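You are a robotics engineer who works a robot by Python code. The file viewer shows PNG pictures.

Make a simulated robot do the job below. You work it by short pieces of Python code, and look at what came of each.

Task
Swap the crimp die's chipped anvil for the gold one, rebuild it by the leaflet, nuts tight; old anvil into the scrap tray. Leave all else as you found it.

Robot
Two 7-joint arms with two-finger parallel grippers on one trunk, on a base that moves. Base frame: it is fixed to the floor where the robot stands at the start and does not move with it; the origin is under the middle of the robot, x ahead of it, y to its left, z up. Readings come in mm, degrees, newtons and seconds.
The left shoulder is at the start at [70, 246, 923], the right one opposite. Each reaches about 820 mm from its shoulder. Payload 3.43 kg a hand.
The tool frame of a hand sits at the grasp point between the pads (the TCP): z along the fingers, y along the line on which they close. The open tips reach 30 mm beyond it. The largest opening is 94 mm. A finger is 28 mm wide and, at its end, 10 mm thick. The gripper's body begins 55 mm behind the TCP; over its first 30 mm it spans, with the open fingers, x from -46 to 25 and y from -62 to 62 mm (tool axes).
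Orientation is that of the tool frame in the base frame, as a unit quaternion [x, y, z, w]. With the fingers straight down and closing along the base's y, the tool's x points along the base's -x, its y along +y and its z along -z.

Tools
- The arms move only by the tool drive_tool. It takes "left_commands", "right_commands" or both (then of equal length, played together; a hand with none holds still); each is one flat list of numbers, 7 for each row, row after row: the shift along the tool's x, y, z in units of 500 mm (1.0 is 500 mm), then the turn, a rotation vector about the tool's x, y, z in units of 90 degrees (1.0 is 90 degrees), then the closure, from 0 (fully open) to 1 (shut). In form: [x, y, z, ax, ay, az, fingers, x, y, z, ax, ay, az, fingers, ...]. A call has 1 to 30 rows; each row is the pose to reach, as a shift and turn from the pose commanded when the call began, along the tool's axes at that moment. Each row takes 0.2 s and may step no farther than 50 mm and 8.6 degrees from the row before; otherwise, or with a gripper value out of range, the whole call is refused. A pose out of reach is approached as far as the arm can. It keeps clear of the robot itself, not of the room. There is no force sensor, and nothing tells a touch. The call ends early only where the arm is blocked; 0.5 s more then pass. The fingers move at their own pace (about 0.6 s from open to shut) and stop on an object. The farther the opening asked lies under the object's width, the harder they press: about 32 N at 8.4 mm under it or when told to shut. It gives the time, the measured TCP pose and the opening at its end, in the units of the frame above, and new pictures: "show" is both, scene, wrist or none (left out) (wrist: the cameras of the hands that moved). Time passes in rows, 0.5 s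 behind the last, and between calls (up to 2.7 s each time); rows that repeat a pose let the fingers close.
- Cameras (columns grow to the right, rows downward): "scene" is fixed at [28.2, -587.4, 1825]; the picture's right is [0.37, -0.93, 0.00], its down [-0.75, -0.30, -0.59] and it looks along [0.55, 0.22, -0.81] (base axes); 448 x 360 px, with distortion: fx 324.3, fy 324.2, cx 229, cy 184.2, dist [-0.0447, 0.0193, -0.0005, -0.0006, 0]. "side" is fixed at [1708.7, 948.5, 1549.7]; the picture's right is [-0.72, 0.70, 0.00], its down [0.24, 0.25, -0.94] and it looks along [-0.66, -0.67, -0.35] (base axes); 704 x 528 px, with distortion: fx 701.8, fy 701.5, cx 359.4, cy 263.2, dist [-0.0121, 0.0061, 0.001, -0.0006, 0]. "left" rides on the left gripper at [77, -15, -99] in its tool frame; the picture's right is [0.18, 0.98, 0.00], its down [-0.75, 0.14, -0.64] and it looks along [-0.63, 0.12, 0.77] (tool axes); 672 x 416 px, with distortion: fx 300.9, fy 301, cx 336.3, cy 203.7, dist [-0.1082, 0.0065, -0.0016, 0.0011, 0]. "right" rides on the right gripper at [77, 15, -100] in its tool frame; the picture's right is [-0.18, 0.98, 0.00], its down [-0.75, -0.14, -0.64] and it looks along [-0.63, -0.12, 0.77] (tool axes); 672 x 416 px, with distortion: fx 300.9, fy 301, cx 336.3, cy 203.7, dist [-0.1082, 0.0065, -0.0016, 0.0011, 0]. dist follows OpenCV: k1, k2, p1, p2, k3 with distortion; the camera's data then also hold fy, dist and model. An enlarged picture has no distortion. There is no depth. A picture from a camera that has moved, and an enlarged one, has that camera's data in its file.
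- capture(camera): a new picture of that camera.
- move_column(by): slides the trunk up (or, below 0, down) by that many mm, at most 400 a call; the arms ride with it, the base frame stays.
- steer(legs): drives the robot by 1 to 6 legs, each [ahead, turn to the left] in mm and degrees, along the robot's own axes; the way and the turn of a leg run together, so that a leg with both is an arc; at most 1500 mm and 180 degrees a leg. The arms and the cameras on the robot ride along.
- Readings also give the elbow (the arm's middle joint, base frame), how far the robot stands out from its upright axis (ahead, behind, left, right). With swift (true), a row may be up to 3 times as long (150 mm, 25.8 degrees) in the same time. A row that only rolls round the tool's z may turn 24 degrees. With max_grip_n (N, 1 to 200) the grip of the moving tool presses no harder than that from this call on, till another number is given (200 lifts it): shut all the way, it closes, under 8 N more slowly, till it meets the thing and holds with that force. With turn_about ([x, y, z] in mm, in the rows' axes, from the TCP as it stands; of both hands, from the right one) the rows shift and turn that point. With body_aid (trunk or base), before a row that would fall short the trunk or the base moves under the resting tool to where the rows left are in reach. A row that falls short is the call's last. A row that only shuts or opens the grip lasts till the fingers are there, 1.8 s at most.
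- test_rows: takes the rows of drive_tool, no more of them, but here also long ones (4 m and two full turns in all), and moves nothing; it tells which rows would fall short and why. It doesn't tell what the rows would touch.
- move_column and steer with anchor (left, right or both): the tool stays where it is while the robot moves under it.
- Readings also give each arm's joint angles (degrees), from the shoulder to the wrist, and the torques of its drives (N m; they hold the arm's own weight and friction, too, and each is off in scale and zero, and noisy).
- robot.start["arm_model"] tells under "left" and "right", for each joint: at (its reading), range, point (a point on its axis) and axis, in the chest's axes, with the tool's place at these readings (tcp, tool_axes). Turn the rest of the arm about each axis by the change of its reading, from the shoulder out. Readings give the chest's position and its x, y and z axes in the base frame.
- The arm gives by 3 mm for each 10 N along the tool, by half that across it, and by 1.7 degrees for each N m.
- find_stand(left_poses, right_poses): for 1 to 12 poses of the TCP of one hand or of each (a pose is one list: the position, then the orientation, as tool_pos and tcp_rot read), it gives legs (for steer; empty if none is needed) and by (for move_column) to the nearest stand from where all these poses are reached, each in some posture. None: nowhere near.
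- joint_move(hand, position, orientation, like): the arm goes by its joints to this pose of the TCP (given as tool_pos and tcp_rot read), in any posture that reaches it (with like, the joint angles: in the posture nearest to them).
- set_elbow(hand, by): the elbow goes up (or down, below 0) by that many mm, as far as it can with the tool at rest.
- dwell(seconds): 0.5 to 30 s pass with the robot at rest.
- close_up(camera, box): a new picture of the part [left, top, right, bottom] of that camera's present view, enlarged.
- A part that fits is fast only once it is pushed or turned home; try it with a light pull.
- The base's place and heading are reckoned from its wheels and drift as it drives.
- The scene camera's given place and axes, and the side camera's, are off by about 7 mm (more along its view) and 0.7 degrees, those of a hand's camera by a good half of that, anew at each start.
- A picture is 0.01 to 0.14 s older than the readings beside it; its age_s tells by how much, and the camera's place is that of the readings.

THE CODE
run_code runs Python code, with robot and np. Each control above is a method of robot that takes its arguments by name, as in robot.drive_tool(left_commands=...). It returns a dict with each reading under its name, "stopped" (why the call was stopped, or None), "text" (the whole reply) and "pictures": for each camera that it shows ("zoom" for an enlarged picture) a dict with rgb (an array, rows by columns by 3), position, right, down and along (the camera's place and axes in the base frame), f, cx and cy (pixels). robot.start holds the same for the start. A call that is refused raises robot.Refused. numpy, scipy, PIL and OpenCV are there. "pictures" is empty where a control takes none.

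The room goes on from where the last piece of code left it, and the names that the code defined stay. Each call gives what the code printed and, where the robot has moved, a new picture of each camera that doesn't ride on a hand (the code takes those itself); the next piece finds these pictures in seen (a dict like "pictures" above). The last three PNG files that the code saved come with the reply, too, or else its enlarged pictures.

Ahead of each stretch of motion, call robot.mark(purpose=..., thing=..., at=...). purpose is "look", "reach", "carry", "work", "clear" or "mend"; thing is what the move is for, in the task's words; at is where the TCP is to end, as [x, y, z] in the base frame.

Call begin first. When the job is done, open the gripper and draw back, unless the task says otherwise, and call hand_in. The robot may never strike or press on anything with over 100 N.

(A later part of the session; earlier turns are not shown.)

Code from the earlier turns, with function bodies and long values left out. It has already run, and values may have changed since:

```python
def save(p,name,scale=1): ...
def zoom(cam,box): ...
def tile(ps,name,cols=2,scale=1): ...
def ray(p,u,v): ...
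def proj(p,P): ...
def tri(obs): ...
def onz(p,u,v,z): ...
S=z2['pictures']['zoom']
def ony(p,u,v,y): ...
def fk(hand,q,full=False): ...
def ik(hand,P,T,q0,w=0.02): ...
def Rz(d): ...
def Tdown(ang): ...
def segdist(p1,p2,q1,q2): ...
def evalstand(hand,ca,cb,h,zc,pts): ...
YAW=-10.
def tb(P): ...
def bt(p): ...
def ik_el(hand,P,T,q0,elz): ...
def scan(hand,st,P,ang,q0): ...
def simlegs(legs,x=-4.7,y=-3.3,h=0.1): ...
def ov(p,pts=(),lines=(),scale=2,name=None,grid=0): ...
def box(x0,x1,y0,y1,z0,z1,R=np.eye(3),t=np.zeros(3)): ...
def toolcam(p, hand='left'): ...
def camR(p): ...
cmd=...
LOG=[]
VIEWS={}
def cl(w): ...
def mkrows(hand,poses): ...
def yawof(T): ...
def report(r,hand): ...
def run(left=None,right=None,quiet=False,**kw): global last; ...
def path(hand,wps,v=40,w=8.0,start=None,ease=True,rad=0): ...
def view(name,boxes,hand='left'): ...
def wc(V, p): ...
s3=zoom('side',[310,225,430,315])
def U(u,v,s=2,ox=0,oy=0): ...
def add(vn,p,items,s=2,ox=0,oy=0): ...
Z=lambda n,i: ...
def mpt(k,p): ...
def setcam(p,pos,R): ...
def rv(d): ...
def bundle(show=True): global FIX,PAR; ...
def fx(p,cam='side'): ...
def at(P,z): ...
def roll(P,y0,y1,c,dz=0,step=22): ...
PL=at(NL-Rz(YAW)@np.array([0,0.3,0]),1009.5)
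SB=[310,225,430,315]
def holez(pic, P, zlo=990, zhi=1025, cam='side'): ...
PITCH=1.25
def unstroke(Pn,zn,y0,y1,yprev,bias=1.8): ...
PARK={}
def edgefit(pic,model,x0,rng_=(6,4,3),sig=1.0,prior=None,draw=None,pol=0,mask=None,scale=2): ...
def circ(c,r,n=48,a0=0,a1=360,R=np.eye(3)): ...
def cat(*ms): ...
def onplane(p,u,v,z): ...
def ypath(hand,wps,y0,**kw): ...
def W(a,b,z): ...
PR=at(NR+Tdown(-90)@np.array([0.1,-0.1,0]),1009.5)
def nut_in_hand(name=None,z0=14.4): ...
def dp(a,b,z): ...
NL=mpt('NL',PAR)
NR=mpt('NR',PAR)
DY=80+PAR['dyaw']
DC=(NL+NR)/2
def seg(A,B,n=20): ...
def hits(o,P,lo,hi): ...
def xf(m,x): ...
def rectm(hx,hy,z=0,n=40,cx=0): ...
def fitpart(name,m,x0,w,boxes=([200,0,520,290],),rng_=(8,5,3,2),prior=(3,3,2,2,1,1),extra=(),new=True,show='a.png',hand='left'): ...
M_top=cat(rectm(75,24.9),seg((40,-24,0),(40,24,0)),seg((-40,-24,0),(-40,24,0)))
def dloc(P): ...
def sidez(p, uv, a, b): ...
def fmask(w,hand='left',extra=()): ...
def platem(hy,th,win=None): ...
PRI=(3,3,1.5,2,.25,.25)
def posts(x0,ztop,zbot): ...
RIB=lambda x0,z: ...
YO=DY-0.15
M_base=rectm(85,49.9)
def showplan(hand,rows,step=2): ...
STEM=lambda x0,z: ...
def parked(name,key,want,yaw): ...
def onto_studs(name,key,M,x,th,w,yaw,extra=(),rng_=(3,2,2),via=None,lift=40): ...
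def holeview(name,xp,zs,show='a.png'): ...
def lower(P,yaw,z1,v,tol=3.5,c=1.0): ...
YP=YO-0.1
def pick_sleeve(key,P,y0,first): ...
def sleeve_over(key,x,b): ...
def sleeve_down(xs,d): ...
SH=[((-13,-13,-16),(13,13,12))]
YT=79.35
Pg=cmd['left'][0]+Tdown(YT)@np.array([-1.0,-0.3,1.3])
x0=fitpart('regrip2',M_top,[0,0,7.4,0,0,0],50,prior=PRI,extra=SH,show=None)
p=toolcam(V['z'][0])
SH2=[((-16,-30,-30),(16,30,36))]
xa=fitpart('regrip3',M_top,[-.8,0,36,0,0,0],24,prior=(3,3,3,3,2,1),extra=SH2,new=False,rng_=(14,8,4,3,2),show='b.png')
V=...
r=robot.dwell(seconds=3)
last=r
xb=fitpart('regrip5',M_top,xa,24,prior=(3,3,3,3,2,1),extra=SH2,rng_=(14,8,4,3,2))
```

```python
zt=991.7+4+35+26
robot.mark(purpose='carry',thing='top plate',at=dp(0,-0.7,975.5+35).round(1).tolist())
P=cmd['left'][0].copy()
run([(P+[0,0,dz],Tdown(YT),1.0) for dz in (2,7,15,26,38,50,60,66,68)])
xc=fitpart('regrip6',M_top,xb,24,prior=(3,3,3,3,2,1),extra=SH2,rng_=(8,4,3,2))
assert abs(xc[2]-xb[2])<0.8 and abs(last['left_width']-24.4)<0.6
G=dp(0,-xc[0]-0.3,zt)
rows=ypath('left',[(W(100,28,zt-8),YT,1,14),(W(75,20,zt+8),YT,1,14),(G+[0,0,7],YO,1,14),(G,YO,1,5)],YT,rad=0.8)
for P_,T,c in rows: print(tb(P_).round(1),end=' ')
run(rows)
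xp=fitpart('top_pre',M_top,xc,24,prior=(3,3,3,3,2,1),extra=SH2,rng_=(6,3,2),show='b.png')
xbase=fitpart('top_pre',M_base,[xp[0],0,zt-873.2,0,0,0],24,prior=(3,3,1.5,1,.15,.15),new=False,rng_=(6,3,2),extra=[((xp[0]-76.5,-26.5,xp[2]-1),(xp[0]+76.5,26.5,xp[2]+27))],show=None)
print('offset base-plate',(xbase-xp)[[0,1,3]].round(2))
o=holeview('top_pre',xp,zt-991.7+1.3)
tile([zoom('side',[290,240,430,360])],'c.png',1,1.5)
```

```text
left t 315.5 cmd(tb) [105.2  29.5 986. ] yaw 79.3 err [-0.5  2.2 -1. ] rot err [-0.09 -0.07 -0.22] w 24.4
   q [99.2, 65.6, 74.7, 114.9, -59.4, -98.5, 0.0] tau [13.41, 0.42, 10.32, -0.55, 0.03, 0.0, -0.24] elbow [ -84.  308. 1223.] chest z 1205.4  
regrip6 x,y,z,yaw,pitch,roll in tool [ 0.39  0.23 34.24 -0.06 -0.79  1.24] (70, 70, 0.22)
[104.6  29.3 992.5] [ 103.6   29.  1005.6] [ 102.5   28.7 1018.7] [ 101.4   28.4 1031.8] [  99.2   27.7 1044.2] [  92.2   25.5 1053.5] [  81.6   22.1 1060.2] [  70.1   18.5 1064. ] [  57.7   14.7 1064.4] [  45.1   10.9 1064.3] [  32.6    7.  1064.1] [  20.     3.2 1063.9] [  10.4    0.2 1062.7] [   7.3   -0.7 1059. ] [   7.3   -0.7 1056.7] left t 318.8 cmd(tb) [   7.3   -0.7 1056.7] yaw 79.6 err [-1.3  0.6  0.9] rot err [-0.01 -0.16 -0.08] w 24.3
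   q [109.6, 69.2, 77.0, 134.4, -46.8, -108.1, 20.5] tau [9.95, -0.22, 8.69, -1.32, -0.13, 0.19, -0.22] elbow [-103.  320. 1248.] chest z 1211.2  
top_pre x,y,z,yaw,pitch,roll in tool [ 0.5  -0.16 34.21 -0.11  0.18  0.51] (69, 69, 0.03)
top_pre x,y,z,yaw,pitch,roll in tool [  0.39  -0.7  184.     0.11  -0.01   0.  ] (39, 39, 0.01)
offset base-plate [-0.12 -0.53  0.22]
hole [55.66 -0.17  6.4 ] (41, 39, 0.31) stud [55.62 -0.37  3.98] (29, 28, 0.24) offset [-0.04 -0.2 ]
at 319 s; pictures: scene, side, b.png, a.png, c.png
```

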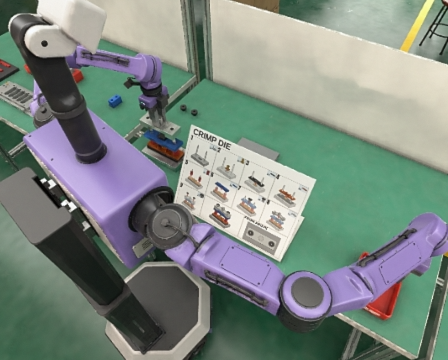

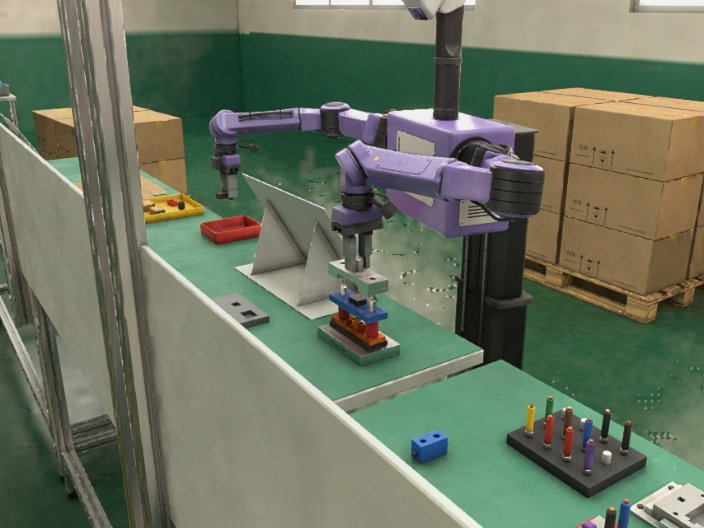

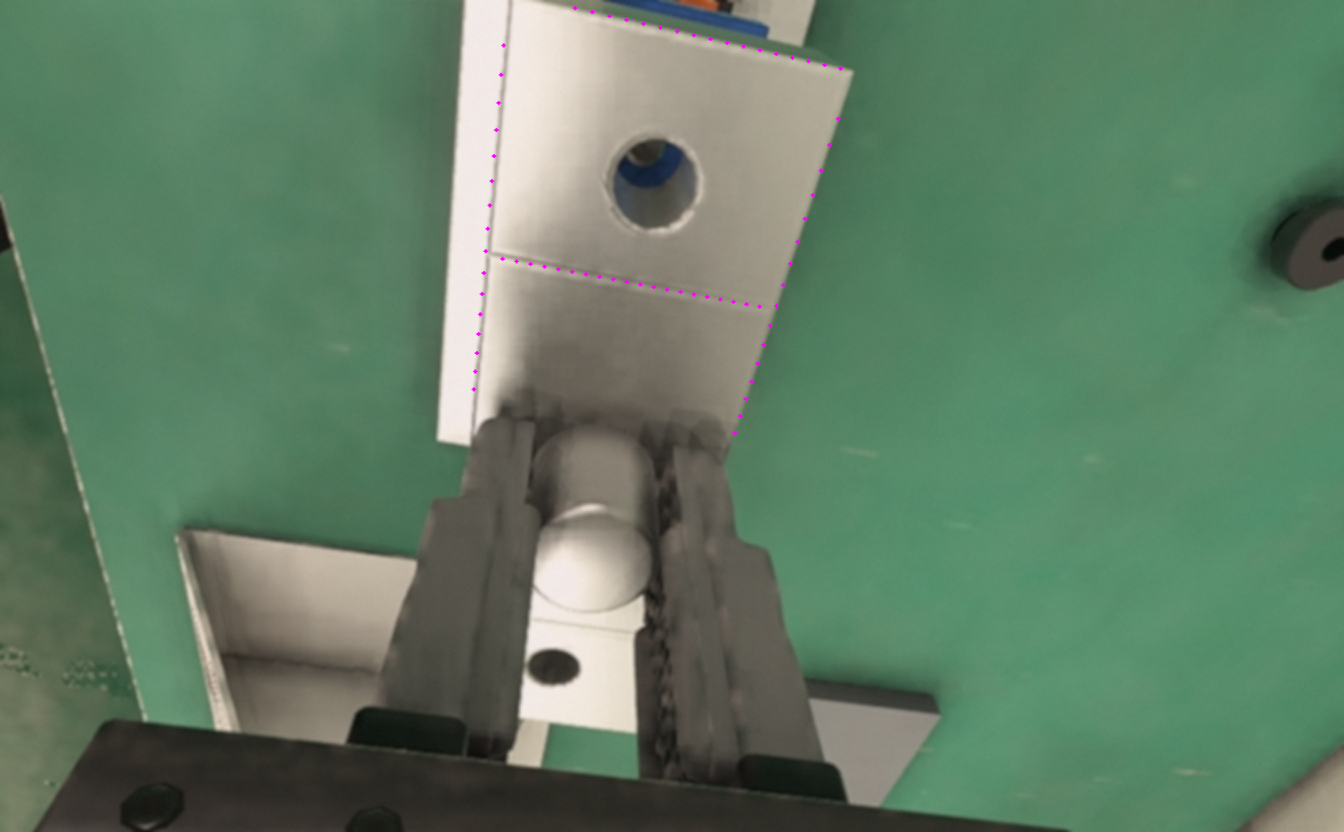

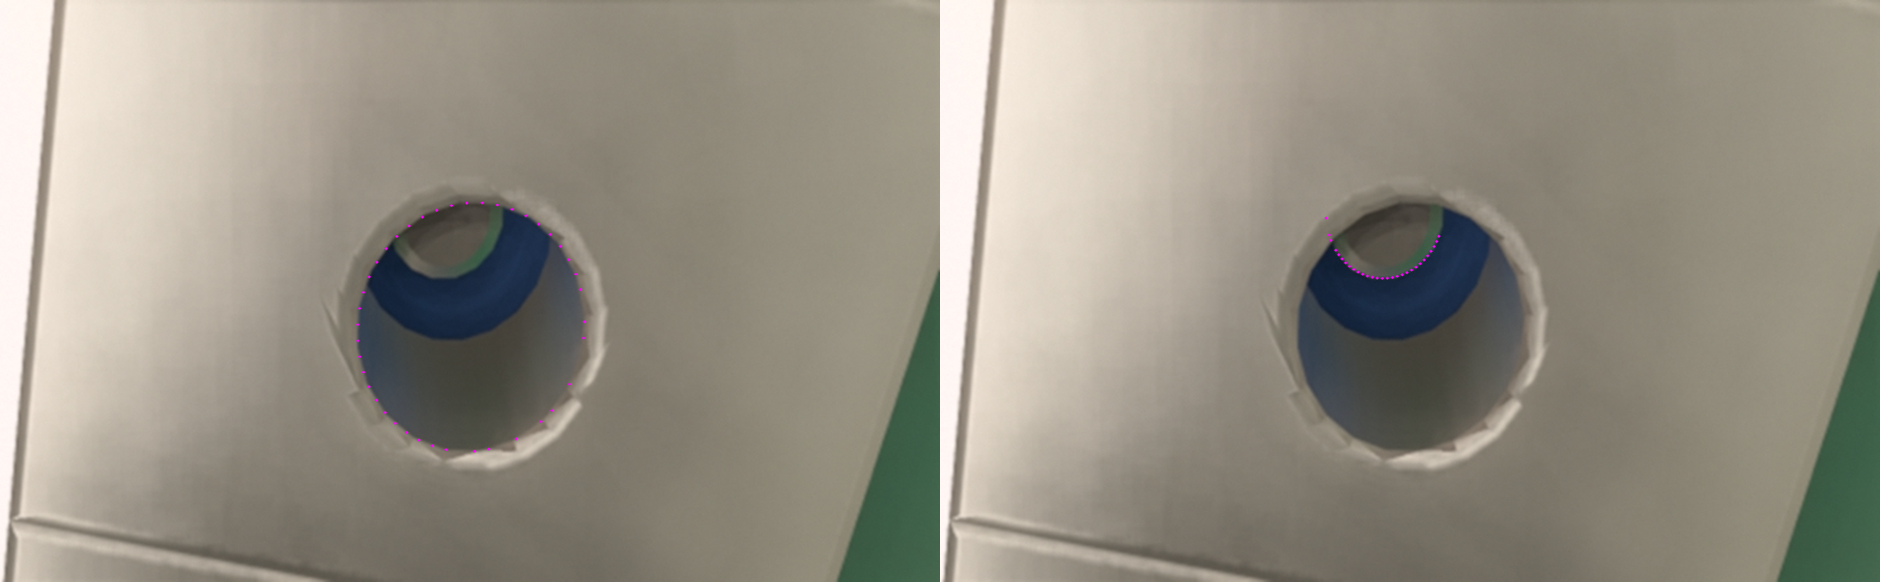

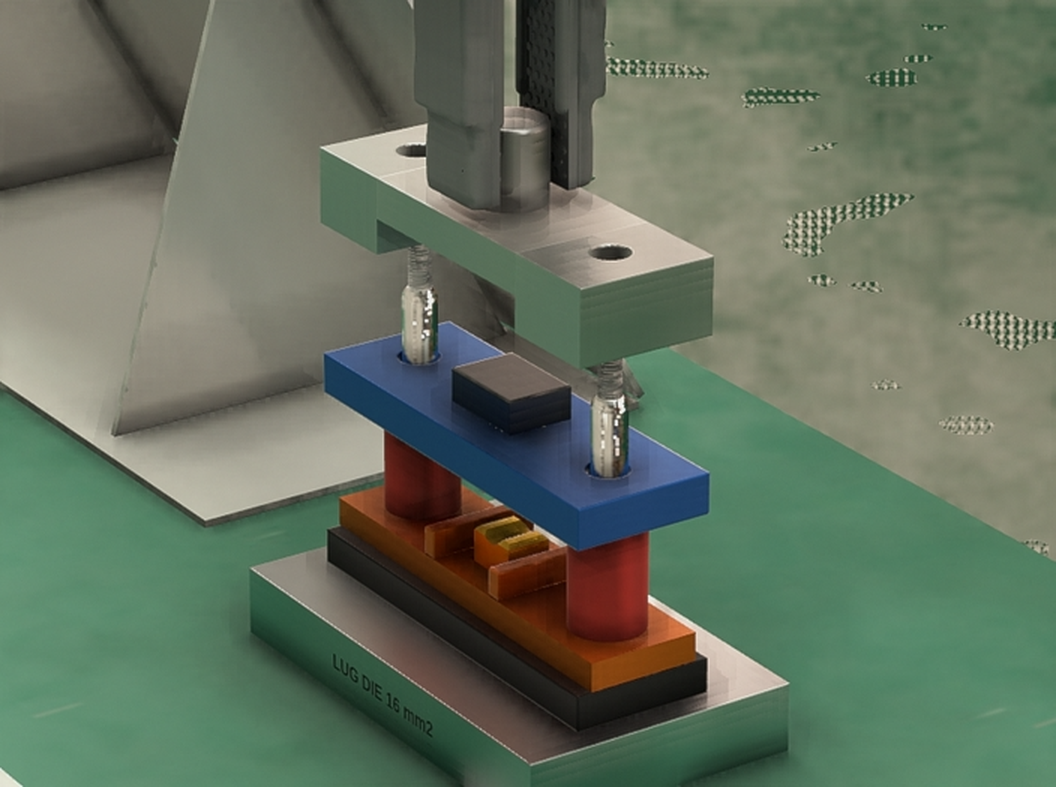

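```python
robot.mark(purpose='work',thing='top plate onto the posts',at=at(G,1008.8).round(1).tolist())
Pg=G+Tdown(YO)@np.array([-0.1,-0.35,0]);off=35+26
lower(Pg,YP,966+off,6)
lower(Pg,YP,949.1+off-1.5,4.5,tol=5)
xs=fitpart('top_seat',M_top,xp,24,prior=(3,3,3,3,2,1),extra=SH2,rng_=(6,3,2))
s_=zoom('side',SB)
tile([s3,s_],'c.png',2,1.2)
print(last['left_tool_pos'])
```

```text
z 1027 lag -0.9 xy err [ 0.4 -0.9] rot [-0.09 -0.07  0.02] [9.5, 0.15, 8.96, -1.18, -0.19, 0.12, -0.19]
z 1008.6 lag 1.2 xy err [1.2 1.5] rot [-0.16  0.01  0.02] [9.48, 0.08, 7.72, -0.51, -0.1, 0.03, -0.16]
top_seat x,y,z,yaw,pitch,roll in tool [ 0.46 -0.14 34.33 -0.12  0.23  0.27] (69, 69, 0.03)
[747.7, -36.4, 1009.8]
at 322 s; pictures: scene, side, a.png, c.png
```

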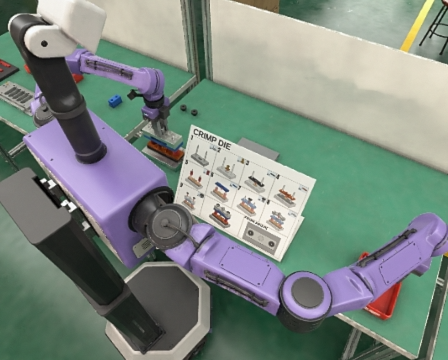

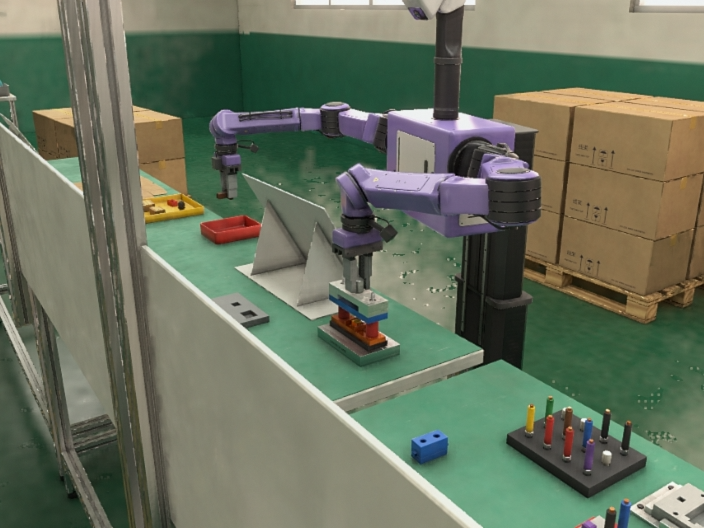

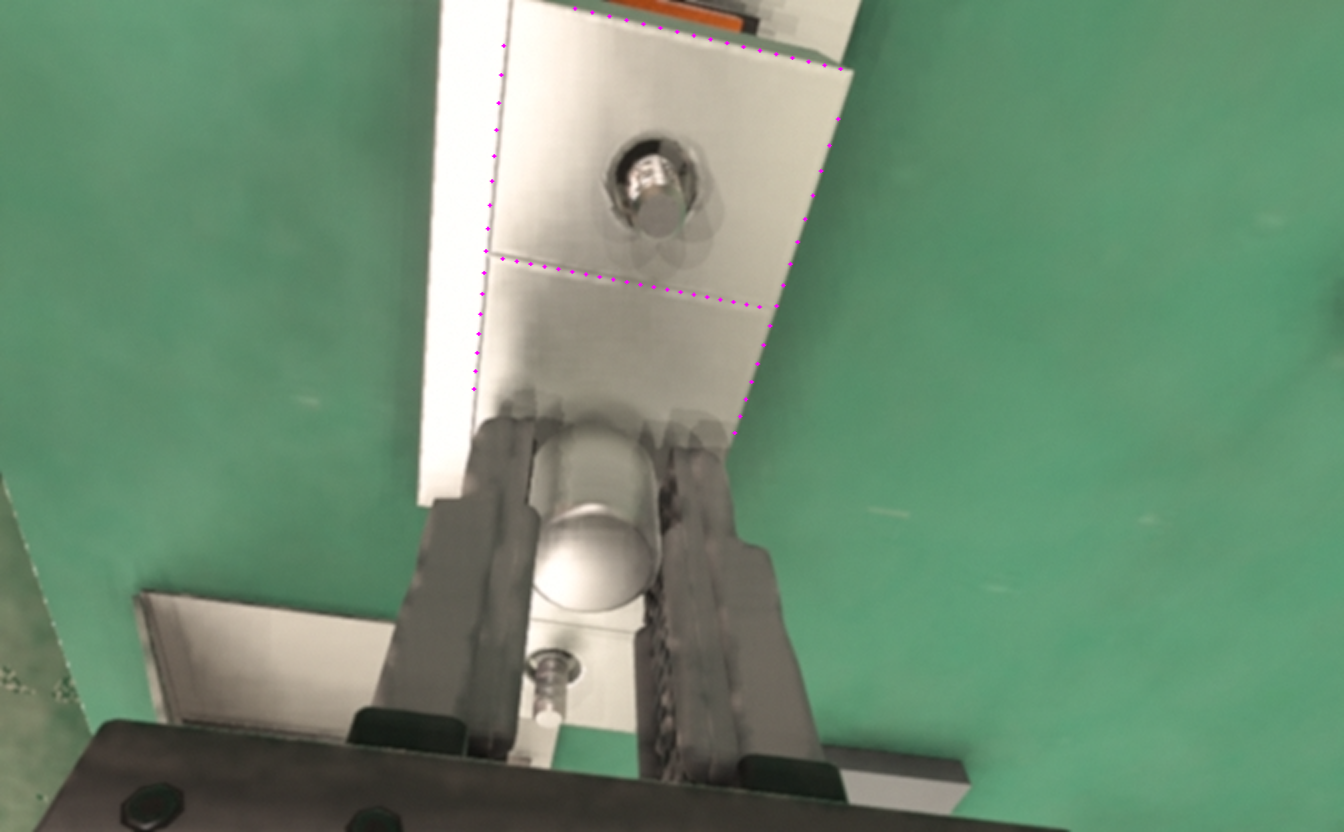

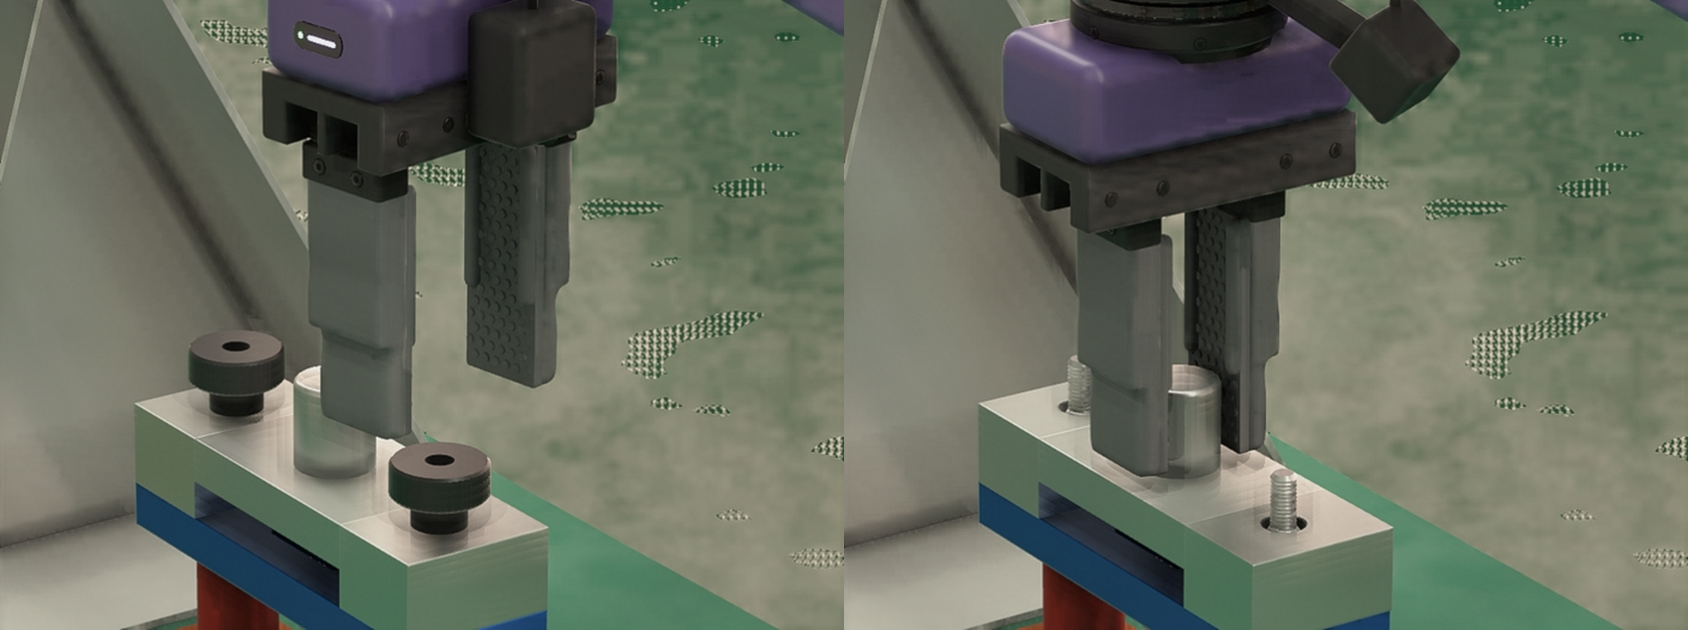

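```python
print({k:tb(v).round(1) for k,v in PARK.items() if 'nut' in k}); print('PL',tb(PL),'PR',tb(PR),'NL',tb(NL),'NR',tb(NR),PITCH)
for i,(h,P,T,r) in enumerate(LOG[:48]):
    if h!='left': continue
    e=Rz(-YAW)@(np.array(r['left_tool_pos'])-P)
    print(i,r['t'],tb(P).round(1),'yaw %.0f'%np.degrees(np.arctan2(T[1,0],T[0,0])),'err',e.round(1),'w',r['left_width'],'q7',r['left_joint angles'][6],'t7',r['left_joint torques'][6],r["left joints allow a turn about the tool's z of"])
print([k for k in VIEWS])
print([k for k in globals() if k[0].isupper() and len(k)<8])
```

```text
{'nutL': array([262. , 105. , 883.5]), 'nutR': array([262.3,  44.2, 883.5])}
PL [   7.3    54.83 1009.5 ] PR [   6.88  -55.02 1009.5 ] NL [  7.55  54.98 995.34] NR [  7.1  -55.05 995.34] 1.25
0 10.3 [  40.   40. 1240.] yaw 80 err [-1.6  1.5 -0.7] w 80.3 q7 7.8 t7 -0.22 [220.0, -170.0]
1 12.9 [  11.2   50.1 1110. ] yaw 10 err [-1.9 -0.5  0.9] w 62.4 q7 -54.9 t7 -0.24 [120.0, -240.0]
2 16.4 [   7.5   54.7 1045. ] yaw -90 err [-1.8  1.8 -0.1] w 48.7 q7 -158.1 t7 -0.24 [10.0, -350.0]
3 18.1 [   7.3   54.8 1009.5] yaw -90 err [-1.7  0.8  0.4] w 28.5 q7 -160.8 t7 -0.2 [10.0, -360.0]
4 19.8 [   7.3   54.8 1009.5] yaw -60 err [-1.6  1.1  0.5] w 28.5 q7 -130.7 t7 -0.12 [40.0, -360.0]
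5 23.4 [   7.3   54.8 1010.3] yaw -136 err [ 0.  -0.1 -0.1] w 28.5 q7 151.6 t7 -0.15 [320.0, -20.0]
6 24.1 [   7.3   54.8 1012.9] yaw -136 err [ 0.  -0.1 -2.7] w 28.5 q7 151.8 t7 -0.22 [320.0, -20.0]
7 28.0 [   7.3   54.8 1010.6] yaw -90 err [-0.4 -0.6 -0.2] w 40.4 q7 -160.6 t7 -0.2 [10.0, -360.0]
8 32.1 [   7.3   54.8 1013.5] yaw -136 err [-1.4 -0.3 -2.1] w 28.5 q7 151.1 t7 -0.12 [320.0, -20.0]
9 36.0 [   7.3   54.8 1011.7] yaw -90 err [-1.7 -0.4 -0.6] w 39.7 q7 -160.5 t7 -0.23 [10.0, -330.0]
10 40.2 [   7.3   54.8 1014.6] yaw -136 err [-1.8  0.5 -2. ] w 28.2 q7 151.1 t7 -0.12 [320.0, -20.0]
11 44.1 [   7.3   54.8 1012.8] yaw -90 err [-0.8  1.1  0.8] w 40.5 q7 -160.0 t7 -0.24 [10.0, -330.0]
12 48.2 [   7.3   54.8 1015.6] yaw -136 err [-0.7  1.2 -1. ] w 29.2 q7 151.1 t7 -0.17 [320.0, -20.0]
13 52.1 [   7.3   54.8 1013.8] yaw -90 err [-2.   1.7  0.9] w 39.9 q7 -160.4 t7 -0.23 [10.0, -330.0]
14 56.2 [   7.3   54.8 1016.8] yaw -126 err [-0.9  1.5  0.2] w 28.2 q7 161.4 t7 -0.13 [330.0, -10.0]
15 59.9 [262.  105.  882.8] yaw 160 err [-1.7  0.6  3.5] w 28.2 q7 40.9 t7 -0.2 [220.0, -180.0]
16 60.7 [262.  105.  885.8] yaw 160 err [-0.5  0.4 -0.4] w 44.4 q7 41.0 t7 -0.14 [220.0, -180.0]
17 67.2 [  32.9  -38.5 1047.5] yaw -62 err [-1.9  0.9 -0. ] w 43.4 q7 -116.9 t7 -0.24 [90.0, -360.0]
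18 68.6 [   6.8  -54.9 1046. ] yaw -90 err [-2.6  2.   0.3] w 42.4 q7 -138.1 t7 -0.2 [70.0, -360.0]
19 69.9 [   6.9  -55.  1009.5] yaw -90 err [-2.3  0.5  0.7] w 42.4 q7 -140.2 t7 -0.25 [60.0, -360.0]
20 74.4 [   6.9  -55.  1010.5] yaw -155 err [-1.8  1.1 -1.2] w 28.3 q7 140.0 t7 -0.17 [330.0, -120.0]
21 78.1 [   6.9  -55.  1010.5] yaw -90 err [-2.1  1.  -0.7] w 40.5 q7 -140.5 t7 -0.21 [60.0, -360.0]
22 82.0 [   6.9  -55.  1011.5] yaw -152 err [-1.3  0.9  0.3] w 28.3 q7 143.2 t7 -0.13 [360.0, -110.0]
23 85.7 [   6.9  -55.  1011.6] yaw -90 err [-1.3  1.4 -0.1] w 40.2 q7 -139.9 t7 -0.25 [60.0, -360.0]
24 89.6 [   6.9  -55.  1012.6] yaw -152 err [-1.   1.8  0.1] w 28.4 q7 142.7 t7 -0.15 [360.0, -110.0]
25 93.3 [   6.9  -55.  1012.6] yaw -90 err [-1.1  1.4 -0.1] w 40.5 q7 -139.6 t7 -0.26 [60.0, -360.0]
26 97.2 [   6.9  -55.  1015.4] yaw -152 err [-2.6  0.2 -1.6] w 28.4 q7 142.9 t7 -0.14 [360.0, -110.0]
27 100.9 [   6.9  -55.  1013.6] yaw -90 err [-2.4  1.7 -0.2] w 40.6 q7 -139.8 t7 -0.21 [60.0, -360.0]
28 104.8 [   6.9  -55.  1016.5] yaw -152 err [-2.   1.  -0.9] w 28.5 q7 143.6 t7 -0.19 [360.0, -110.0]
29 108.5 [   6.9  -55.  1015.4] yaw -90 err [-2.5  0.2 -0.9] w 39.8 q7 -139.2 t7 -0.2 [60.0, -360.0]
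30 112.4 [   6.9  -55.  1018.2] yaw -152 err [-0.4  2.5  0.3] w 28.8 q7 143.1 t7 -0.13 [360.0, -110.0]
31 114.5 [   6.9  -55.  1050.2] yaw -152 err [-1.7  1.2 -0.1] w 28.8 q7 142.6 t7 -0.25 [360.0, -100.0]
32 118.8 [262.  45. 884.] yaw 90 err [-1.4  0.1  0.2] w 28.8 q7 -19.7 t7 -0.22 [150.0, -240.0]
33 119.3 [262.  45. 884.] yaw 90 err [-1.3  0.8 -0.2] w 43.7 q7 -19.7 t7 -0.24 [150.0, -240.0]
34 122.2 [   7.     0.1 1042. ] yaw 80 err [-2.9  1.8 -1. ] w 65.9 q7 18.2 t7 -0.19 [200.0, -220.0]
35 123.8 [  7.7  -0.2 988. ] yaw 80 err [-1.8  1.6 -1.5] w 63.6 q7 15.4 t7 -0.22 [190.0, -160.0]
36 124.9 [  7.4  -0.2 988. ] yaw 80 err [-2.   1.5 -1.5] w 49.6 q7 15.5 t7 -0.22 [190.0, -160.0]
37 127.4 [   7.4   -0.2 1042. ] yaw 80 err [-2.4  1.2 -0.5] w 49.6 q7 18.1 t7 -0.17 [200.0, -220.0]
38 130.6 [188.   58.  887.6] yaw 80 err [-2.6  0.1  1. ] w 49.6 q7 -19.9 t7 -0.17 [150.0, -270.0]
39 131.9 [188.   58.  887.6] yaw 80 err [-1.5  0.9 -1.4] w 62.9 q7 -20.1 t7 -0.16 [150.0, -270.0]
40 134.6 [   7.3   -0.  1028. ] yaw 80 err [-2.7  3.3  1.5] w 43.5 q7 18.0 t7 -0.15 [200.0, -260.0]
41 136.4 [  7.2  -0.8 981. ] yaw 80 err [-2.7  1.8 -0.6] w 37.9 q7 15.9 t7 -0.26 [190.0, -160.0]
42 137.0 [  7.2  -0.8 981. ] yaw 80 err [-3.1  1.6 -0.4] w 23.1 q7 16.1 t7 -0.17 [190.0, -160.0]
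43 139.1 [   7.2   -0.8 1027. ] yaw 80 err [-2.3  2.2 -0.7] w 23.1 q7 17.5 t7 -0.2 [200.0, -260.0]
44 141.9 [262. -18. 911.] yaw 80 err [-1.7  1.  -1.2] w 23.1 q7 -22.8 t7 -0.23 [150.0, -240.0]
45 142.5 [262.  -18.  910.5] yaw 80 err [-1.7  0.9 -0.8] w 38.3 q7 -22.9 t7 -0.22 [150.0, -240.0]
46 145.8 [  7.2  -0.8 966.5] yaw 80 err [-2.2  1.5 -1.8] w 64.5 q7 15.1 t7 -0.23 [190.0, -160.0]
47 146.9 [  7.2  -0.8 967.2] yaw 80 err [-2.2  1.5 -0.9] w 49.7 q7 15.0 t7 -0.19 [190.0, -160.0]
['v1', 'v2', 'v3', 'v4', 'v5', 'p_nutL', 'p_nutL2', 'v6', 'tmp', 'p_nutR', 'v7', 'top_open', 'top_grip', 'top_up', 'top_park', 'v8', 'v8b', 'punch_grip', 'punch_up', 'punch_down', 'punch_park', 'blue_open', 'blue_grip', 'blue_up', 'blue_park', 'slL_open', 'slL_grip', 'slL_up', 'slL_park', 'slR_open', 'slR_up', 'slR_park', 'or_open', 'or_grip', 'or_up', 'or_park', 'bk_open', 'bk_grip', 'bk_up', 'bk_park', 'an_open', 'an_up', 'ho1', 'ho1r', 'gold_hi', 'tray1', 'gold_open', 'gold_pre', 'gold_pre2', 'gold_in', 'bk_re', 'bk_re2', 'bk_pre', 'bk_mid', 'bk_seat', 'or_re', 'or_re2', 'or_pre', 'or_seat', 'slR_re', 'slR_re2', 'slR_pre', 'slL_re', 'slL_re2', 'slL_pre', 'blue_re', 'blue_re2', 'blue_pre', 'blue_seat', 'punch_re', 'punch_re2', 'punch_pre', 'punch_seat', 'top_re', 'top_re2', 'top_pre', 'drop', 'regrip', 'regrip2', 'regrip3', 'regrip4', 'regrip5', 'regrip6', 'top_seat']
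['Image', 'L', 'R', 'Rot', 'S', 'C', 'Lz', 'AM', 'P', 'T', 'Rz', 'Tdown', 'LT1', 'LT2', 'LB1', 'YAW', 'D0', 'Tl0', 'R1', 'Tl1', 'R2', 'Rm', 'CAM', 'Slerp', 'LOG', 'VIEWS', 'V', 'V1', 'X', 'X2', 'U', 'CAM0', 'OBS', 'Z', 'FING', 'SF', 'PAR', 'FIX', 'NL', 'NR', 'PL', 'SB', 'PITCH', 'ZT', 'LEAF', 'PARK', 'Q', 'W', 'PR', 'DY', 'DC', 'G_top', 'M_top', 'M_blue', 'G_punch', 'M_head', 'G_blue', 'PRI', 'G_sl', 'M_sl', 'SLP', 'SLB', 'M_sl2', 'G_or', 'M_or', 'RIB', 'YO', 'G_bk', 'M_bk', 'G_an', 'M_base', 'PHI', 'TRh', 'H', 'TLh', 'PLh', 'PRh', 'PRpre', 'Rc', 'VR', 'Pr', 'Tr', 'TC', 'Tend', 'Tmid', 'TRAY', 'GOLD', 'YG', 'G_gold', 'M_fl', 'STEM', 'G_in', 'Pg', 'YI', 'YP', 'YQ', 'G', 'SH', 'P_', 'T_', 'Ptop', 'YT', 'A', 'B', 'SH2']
at 322 s; pictures: none, as the robot has not moved
```

```python
P=cmd['left'][0].copy()
robot.mark(purpose='clear',thing='top plate',at=at(P,1040).round(1).tolist())
run([(at(P,1009.6),Tdown(YP),cl(43))],quiet=True)
Pn=PARK['nutL']
robot.mark(purpose='reach',thing='first nut',at=Pn.round(1).tolist())
rows=ypath('left',[(at(P,1044),YP+6,cl(43),25),(W(85,35,1040),103,cl(43)),(at(Pn,925),156,cl(43)),(at(Pn,896),160,cl(43),22),(Pn,160,cl(43),9)],YP,rad=0.6)
for P_,T,c in rows: print(tb(P_).round(0),end=' ')
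run(rows)
n,xx,q=nut_in_hand('nutL_re');print(n,xx,q)
V=VIEWS['nutL_re'];p=toolcam(V['z'][0])
ov(p,lines=[(a_,b_) for a_,b_ in zip(circ(n,15)[0][:-1],circ(n,15)[0][1:])],name='a.png')
tile([S,zoom('side',[300,260,420,380])],'c.png',2,1.5)
```

```text
[   7.   -1. 1022.] [  15.    3. 1041.] [  46.   17. 1042.] [  81.   33. 1038.] [ 109.   45. 1024.] [ 136.   55. 1007.] [162.  65. 990.] [189.  76. 973.] [215.  86. 955.] [242.  97. 938.] [260. 104. 920.] [262. 105. 900.] [262. 105. 888.] [262. 105. 884.] left t 325.6 cmd(tb) [262.  105.  883.5] yaw 160.0 err [-1.2  1.5  0.8] rot err [-0.23  0.04  0.19] w 43.2
   q [88.6, 47.2, 67.8, 66.0, -57.7, -80.9, 42.3] tau [15.66, 1.63, 7.55, -1.4, -0.09, 0.19, -0.24] elbow [ -27.  234. 1191.] chest z 1209.5  
[-1.11 -1.19 15.67] [-0.18 -1.32  4.29] (48, 48, 0.01)
at 326 s; pictures: scene, side, a.png
```

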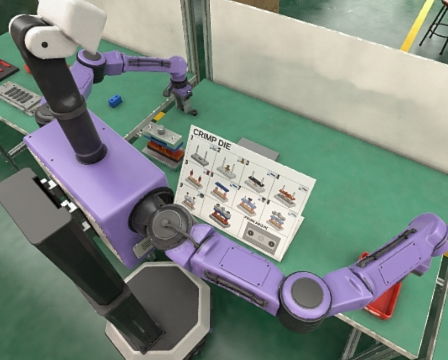

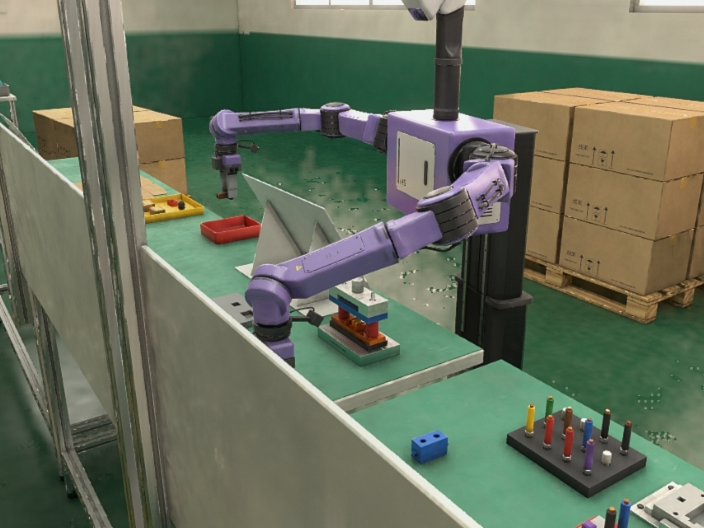

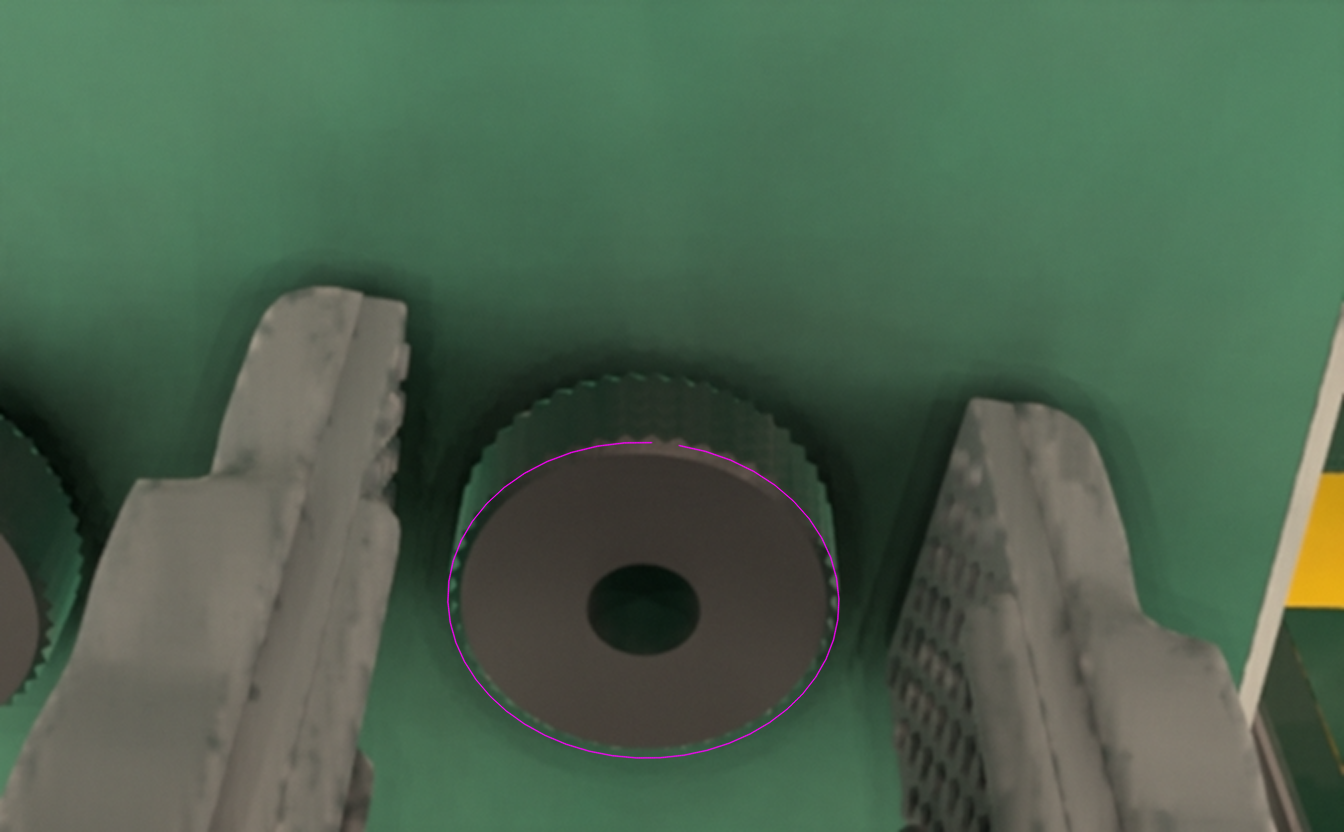

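```python
Pg=Pn+Tdown(160)@np.array([-0.8,-1.2,0.8])
run([(Pg,Tdown(160),cl(36)),(Pg,Tdown(160),1.0)])
n0,xx,q=nut_in_hand('nutL_re2');print(n0,xx,q)
ZH=991.7+4+20+14.4
robot.mark(purpose='carry',thing='first nut',at=at(PL,1014.5).round(1).tolist())
rows=ypath('left',[(Pg+[0,0,8],160,1,4),(Pg+[0,0,35],168,1,16)],160,rad=0.6)
run(rows,quiet=True)
n1,xx,q=nut_in_hand('nutL_re3');print(n1,xx,q,last['left_width'])
assert abs(n1[2]-n0[2])<2 and last['left_width']>27
Gh=at(PL,ZH)-Tdown(234)@np.array([xx[0],xx[1],0])
rows=ypath('left',[(W(95,70,ZH+12),212,1,28),(Gh+[0,0,10],233,1,24),(Gh,234,1,6)],168,rad=0.6)
for P_,T,c in rows: print(tb(P_).round(0),end=' ')
run(rows)
n2,xx,q=nut_in_hand('nutL_pre0');print(n2,xx,q)
V=view('nutL_pre',[[170,0,490,260]]);p=wc(V,V['z'][0])
ov(p,lines=box(-25,25,-75,75,975.5,975.5,R=Rz(DY-90),t=at(DC,0)),name='a.png')
tile([zoom('side',SB)],'c.png',1,1.5)
```

```text
left t 326.2 cmd(tb) [262.6 103.7 882.7] yaw 160.0 err [-1.7  2.3  1.2] rot err [0.   0.   0.08] w 28.4
   q [88.6, 46.9, 67.7, 65.7, -57.7, -80.9, 42.3] tau [15.6, 0.36, 7.48, -1.07, 0.08, 0.32, -0.18] elbow [ -26.  233. 1193.] chest z 1209.9  
[-1.22  0.06 15.29] [-0.56 -0.04  4.31] (48, 48, 0.03)
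[-1.42  0.09 15.56] [-0.56 -0.05  4.3 ] (48, 48, 0.01) 28.4
[252. 101. 926.] [229.  97. 942.] [207.  93. 959.] [185.  88. 975.] [163.  84. 992.] [ 141.   79. 1008.] [ 119.   75. 1024.] [  97.   70. 1039.] [  73.   66. 1042.] [  50.   62. 1041.] [  26.   58. 1041.] [   9.   55. 1039.] [   7.   54. 1033.] [   7.   54. 1030.] left t 331.0 cmd(tb) [   7.    54.3 1030.1] yaw -126.0 err [-1.9  0.3  0.5] rot err [-0.1  -0.31 -0.1 ] w 28.4
   q [126.5, 80.4, 54.8, 137.2, -52.8, -104.3, 163.6] tau [7.03, -3.49, 7.47, -0.52, -0.09, 0.26, -0.17] elbow [-155.  351. 1240.] chest z 1211.1  
[-1.28  0.08 15.48] [-0.49 -0.04  4.3 ] (48, 48, 0.0)
at 331 s; pictures: scene, side, a.png, c.png
```

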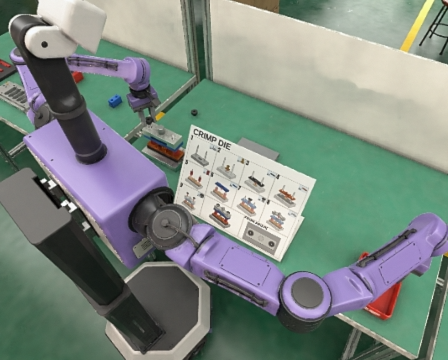

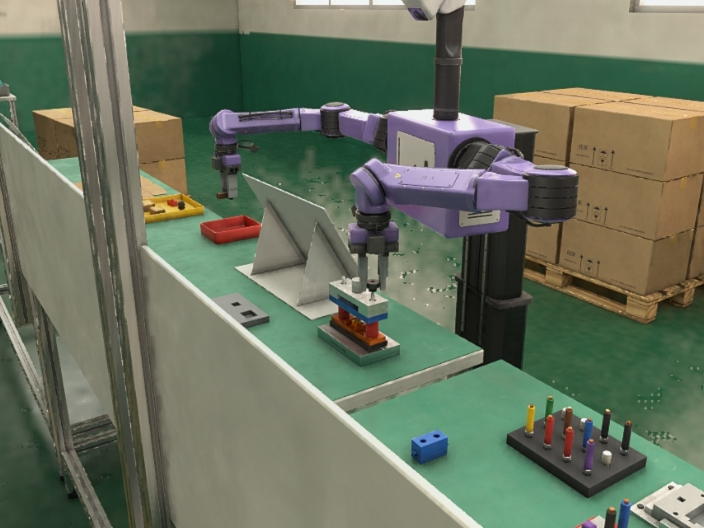

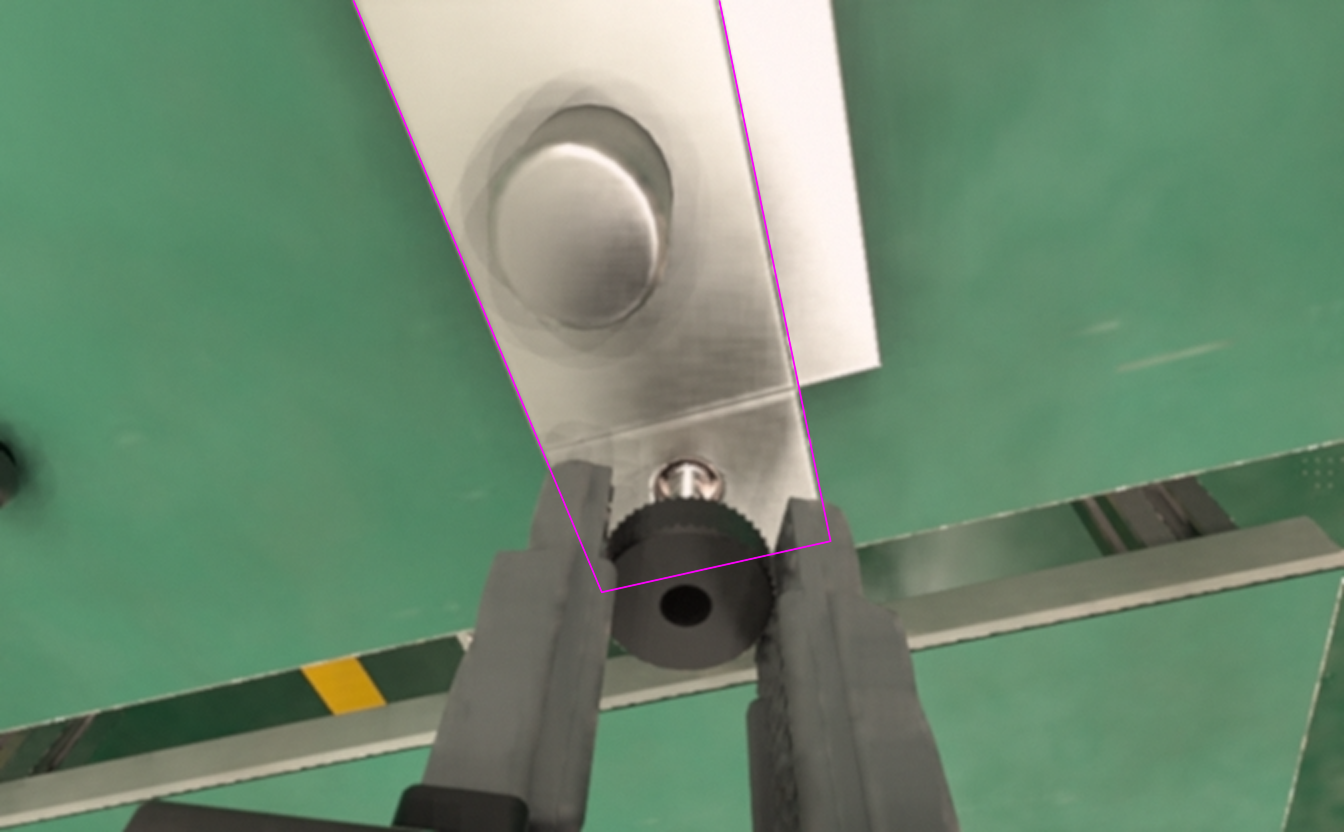

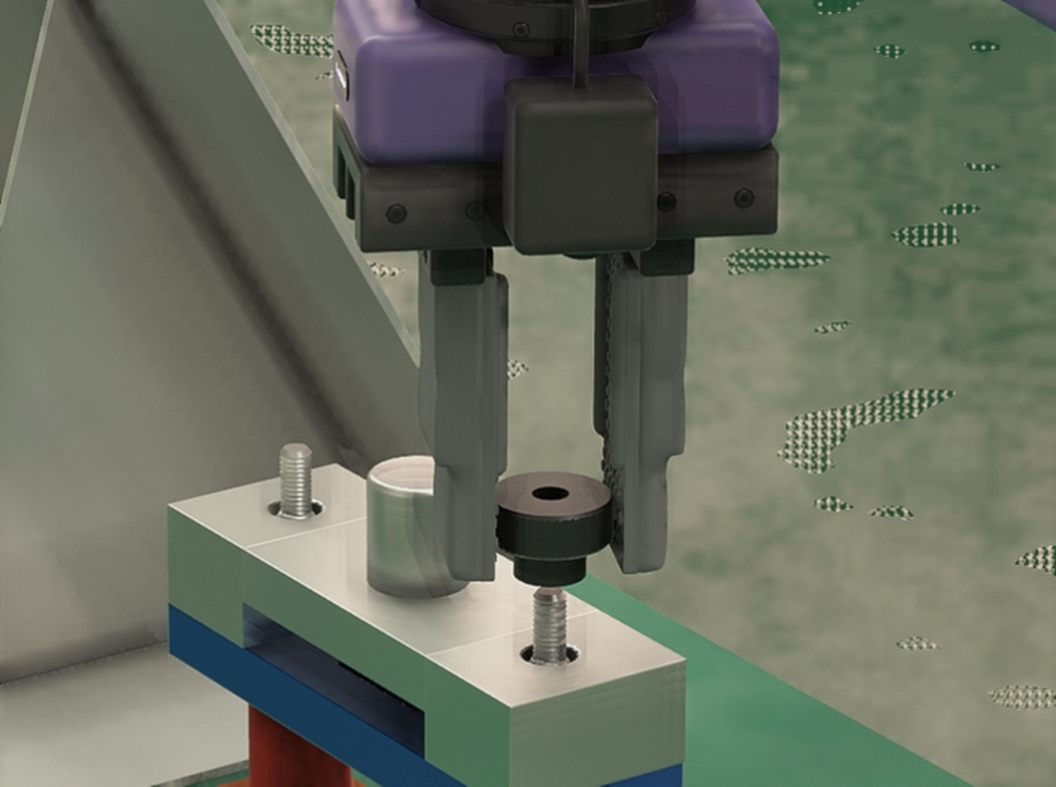

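```python
def stud_under(name,zpl,show='a.png'):
    V=view(name,[[290,90,380,185]]);p=toolcam(V['z'][0]);dr=[]
    x,q=edgefit(p,lambda x:circ([x[0],x[1],zpl],x[2],32,-85,85),[0,0,6.4],rng_=(22,8,4,3),prior=[5,5,.03],draw=dr)
    if show: save(dr[0],show)
    print('plate hole in tool',x.round(2),q);return x
zpl=last['left_tool_pos'][2]-975.5
h=stud_under('nutL_h',zpl)
s_=zoom('side',SB);print(holez(s_,NL,1005,1025))
V=VIEWS['nutL_pre'];p=toolcam(V['z'][0])
c0=V['T'].T@(at(DC,975.5)-V['P']);print(c0)
xx_=fitpart('nutL_pre',M_top,[*c0,234-DY,0,0],28,prior=(3,3,.7,1,.2,.2),new=False,rng_=(8,4,3,2),show='b.png',extra=[((-16,-16,14),(16,16,35))])
print('stud by plate',xf((np.array([[55.,0,0]]),np.array([[1.,0,0]])),xx_)[0])
```

```text
plate hole in tool [-1.79 -0.05  6.4 ] (30, 29, 0.13)
(1015.8, 201)
[ 48.74 -24.12  54.6 ]
nutL_pre x,y,z,yaw,pitch,roll in tool [ 47.04 -24.07  55.98 154.24   0.03   0.02] (57, 57, 0.13)
stud by plate [[-2.49 -0.17 55.95]]
at 331 s; pictures: a.png, b.png
```

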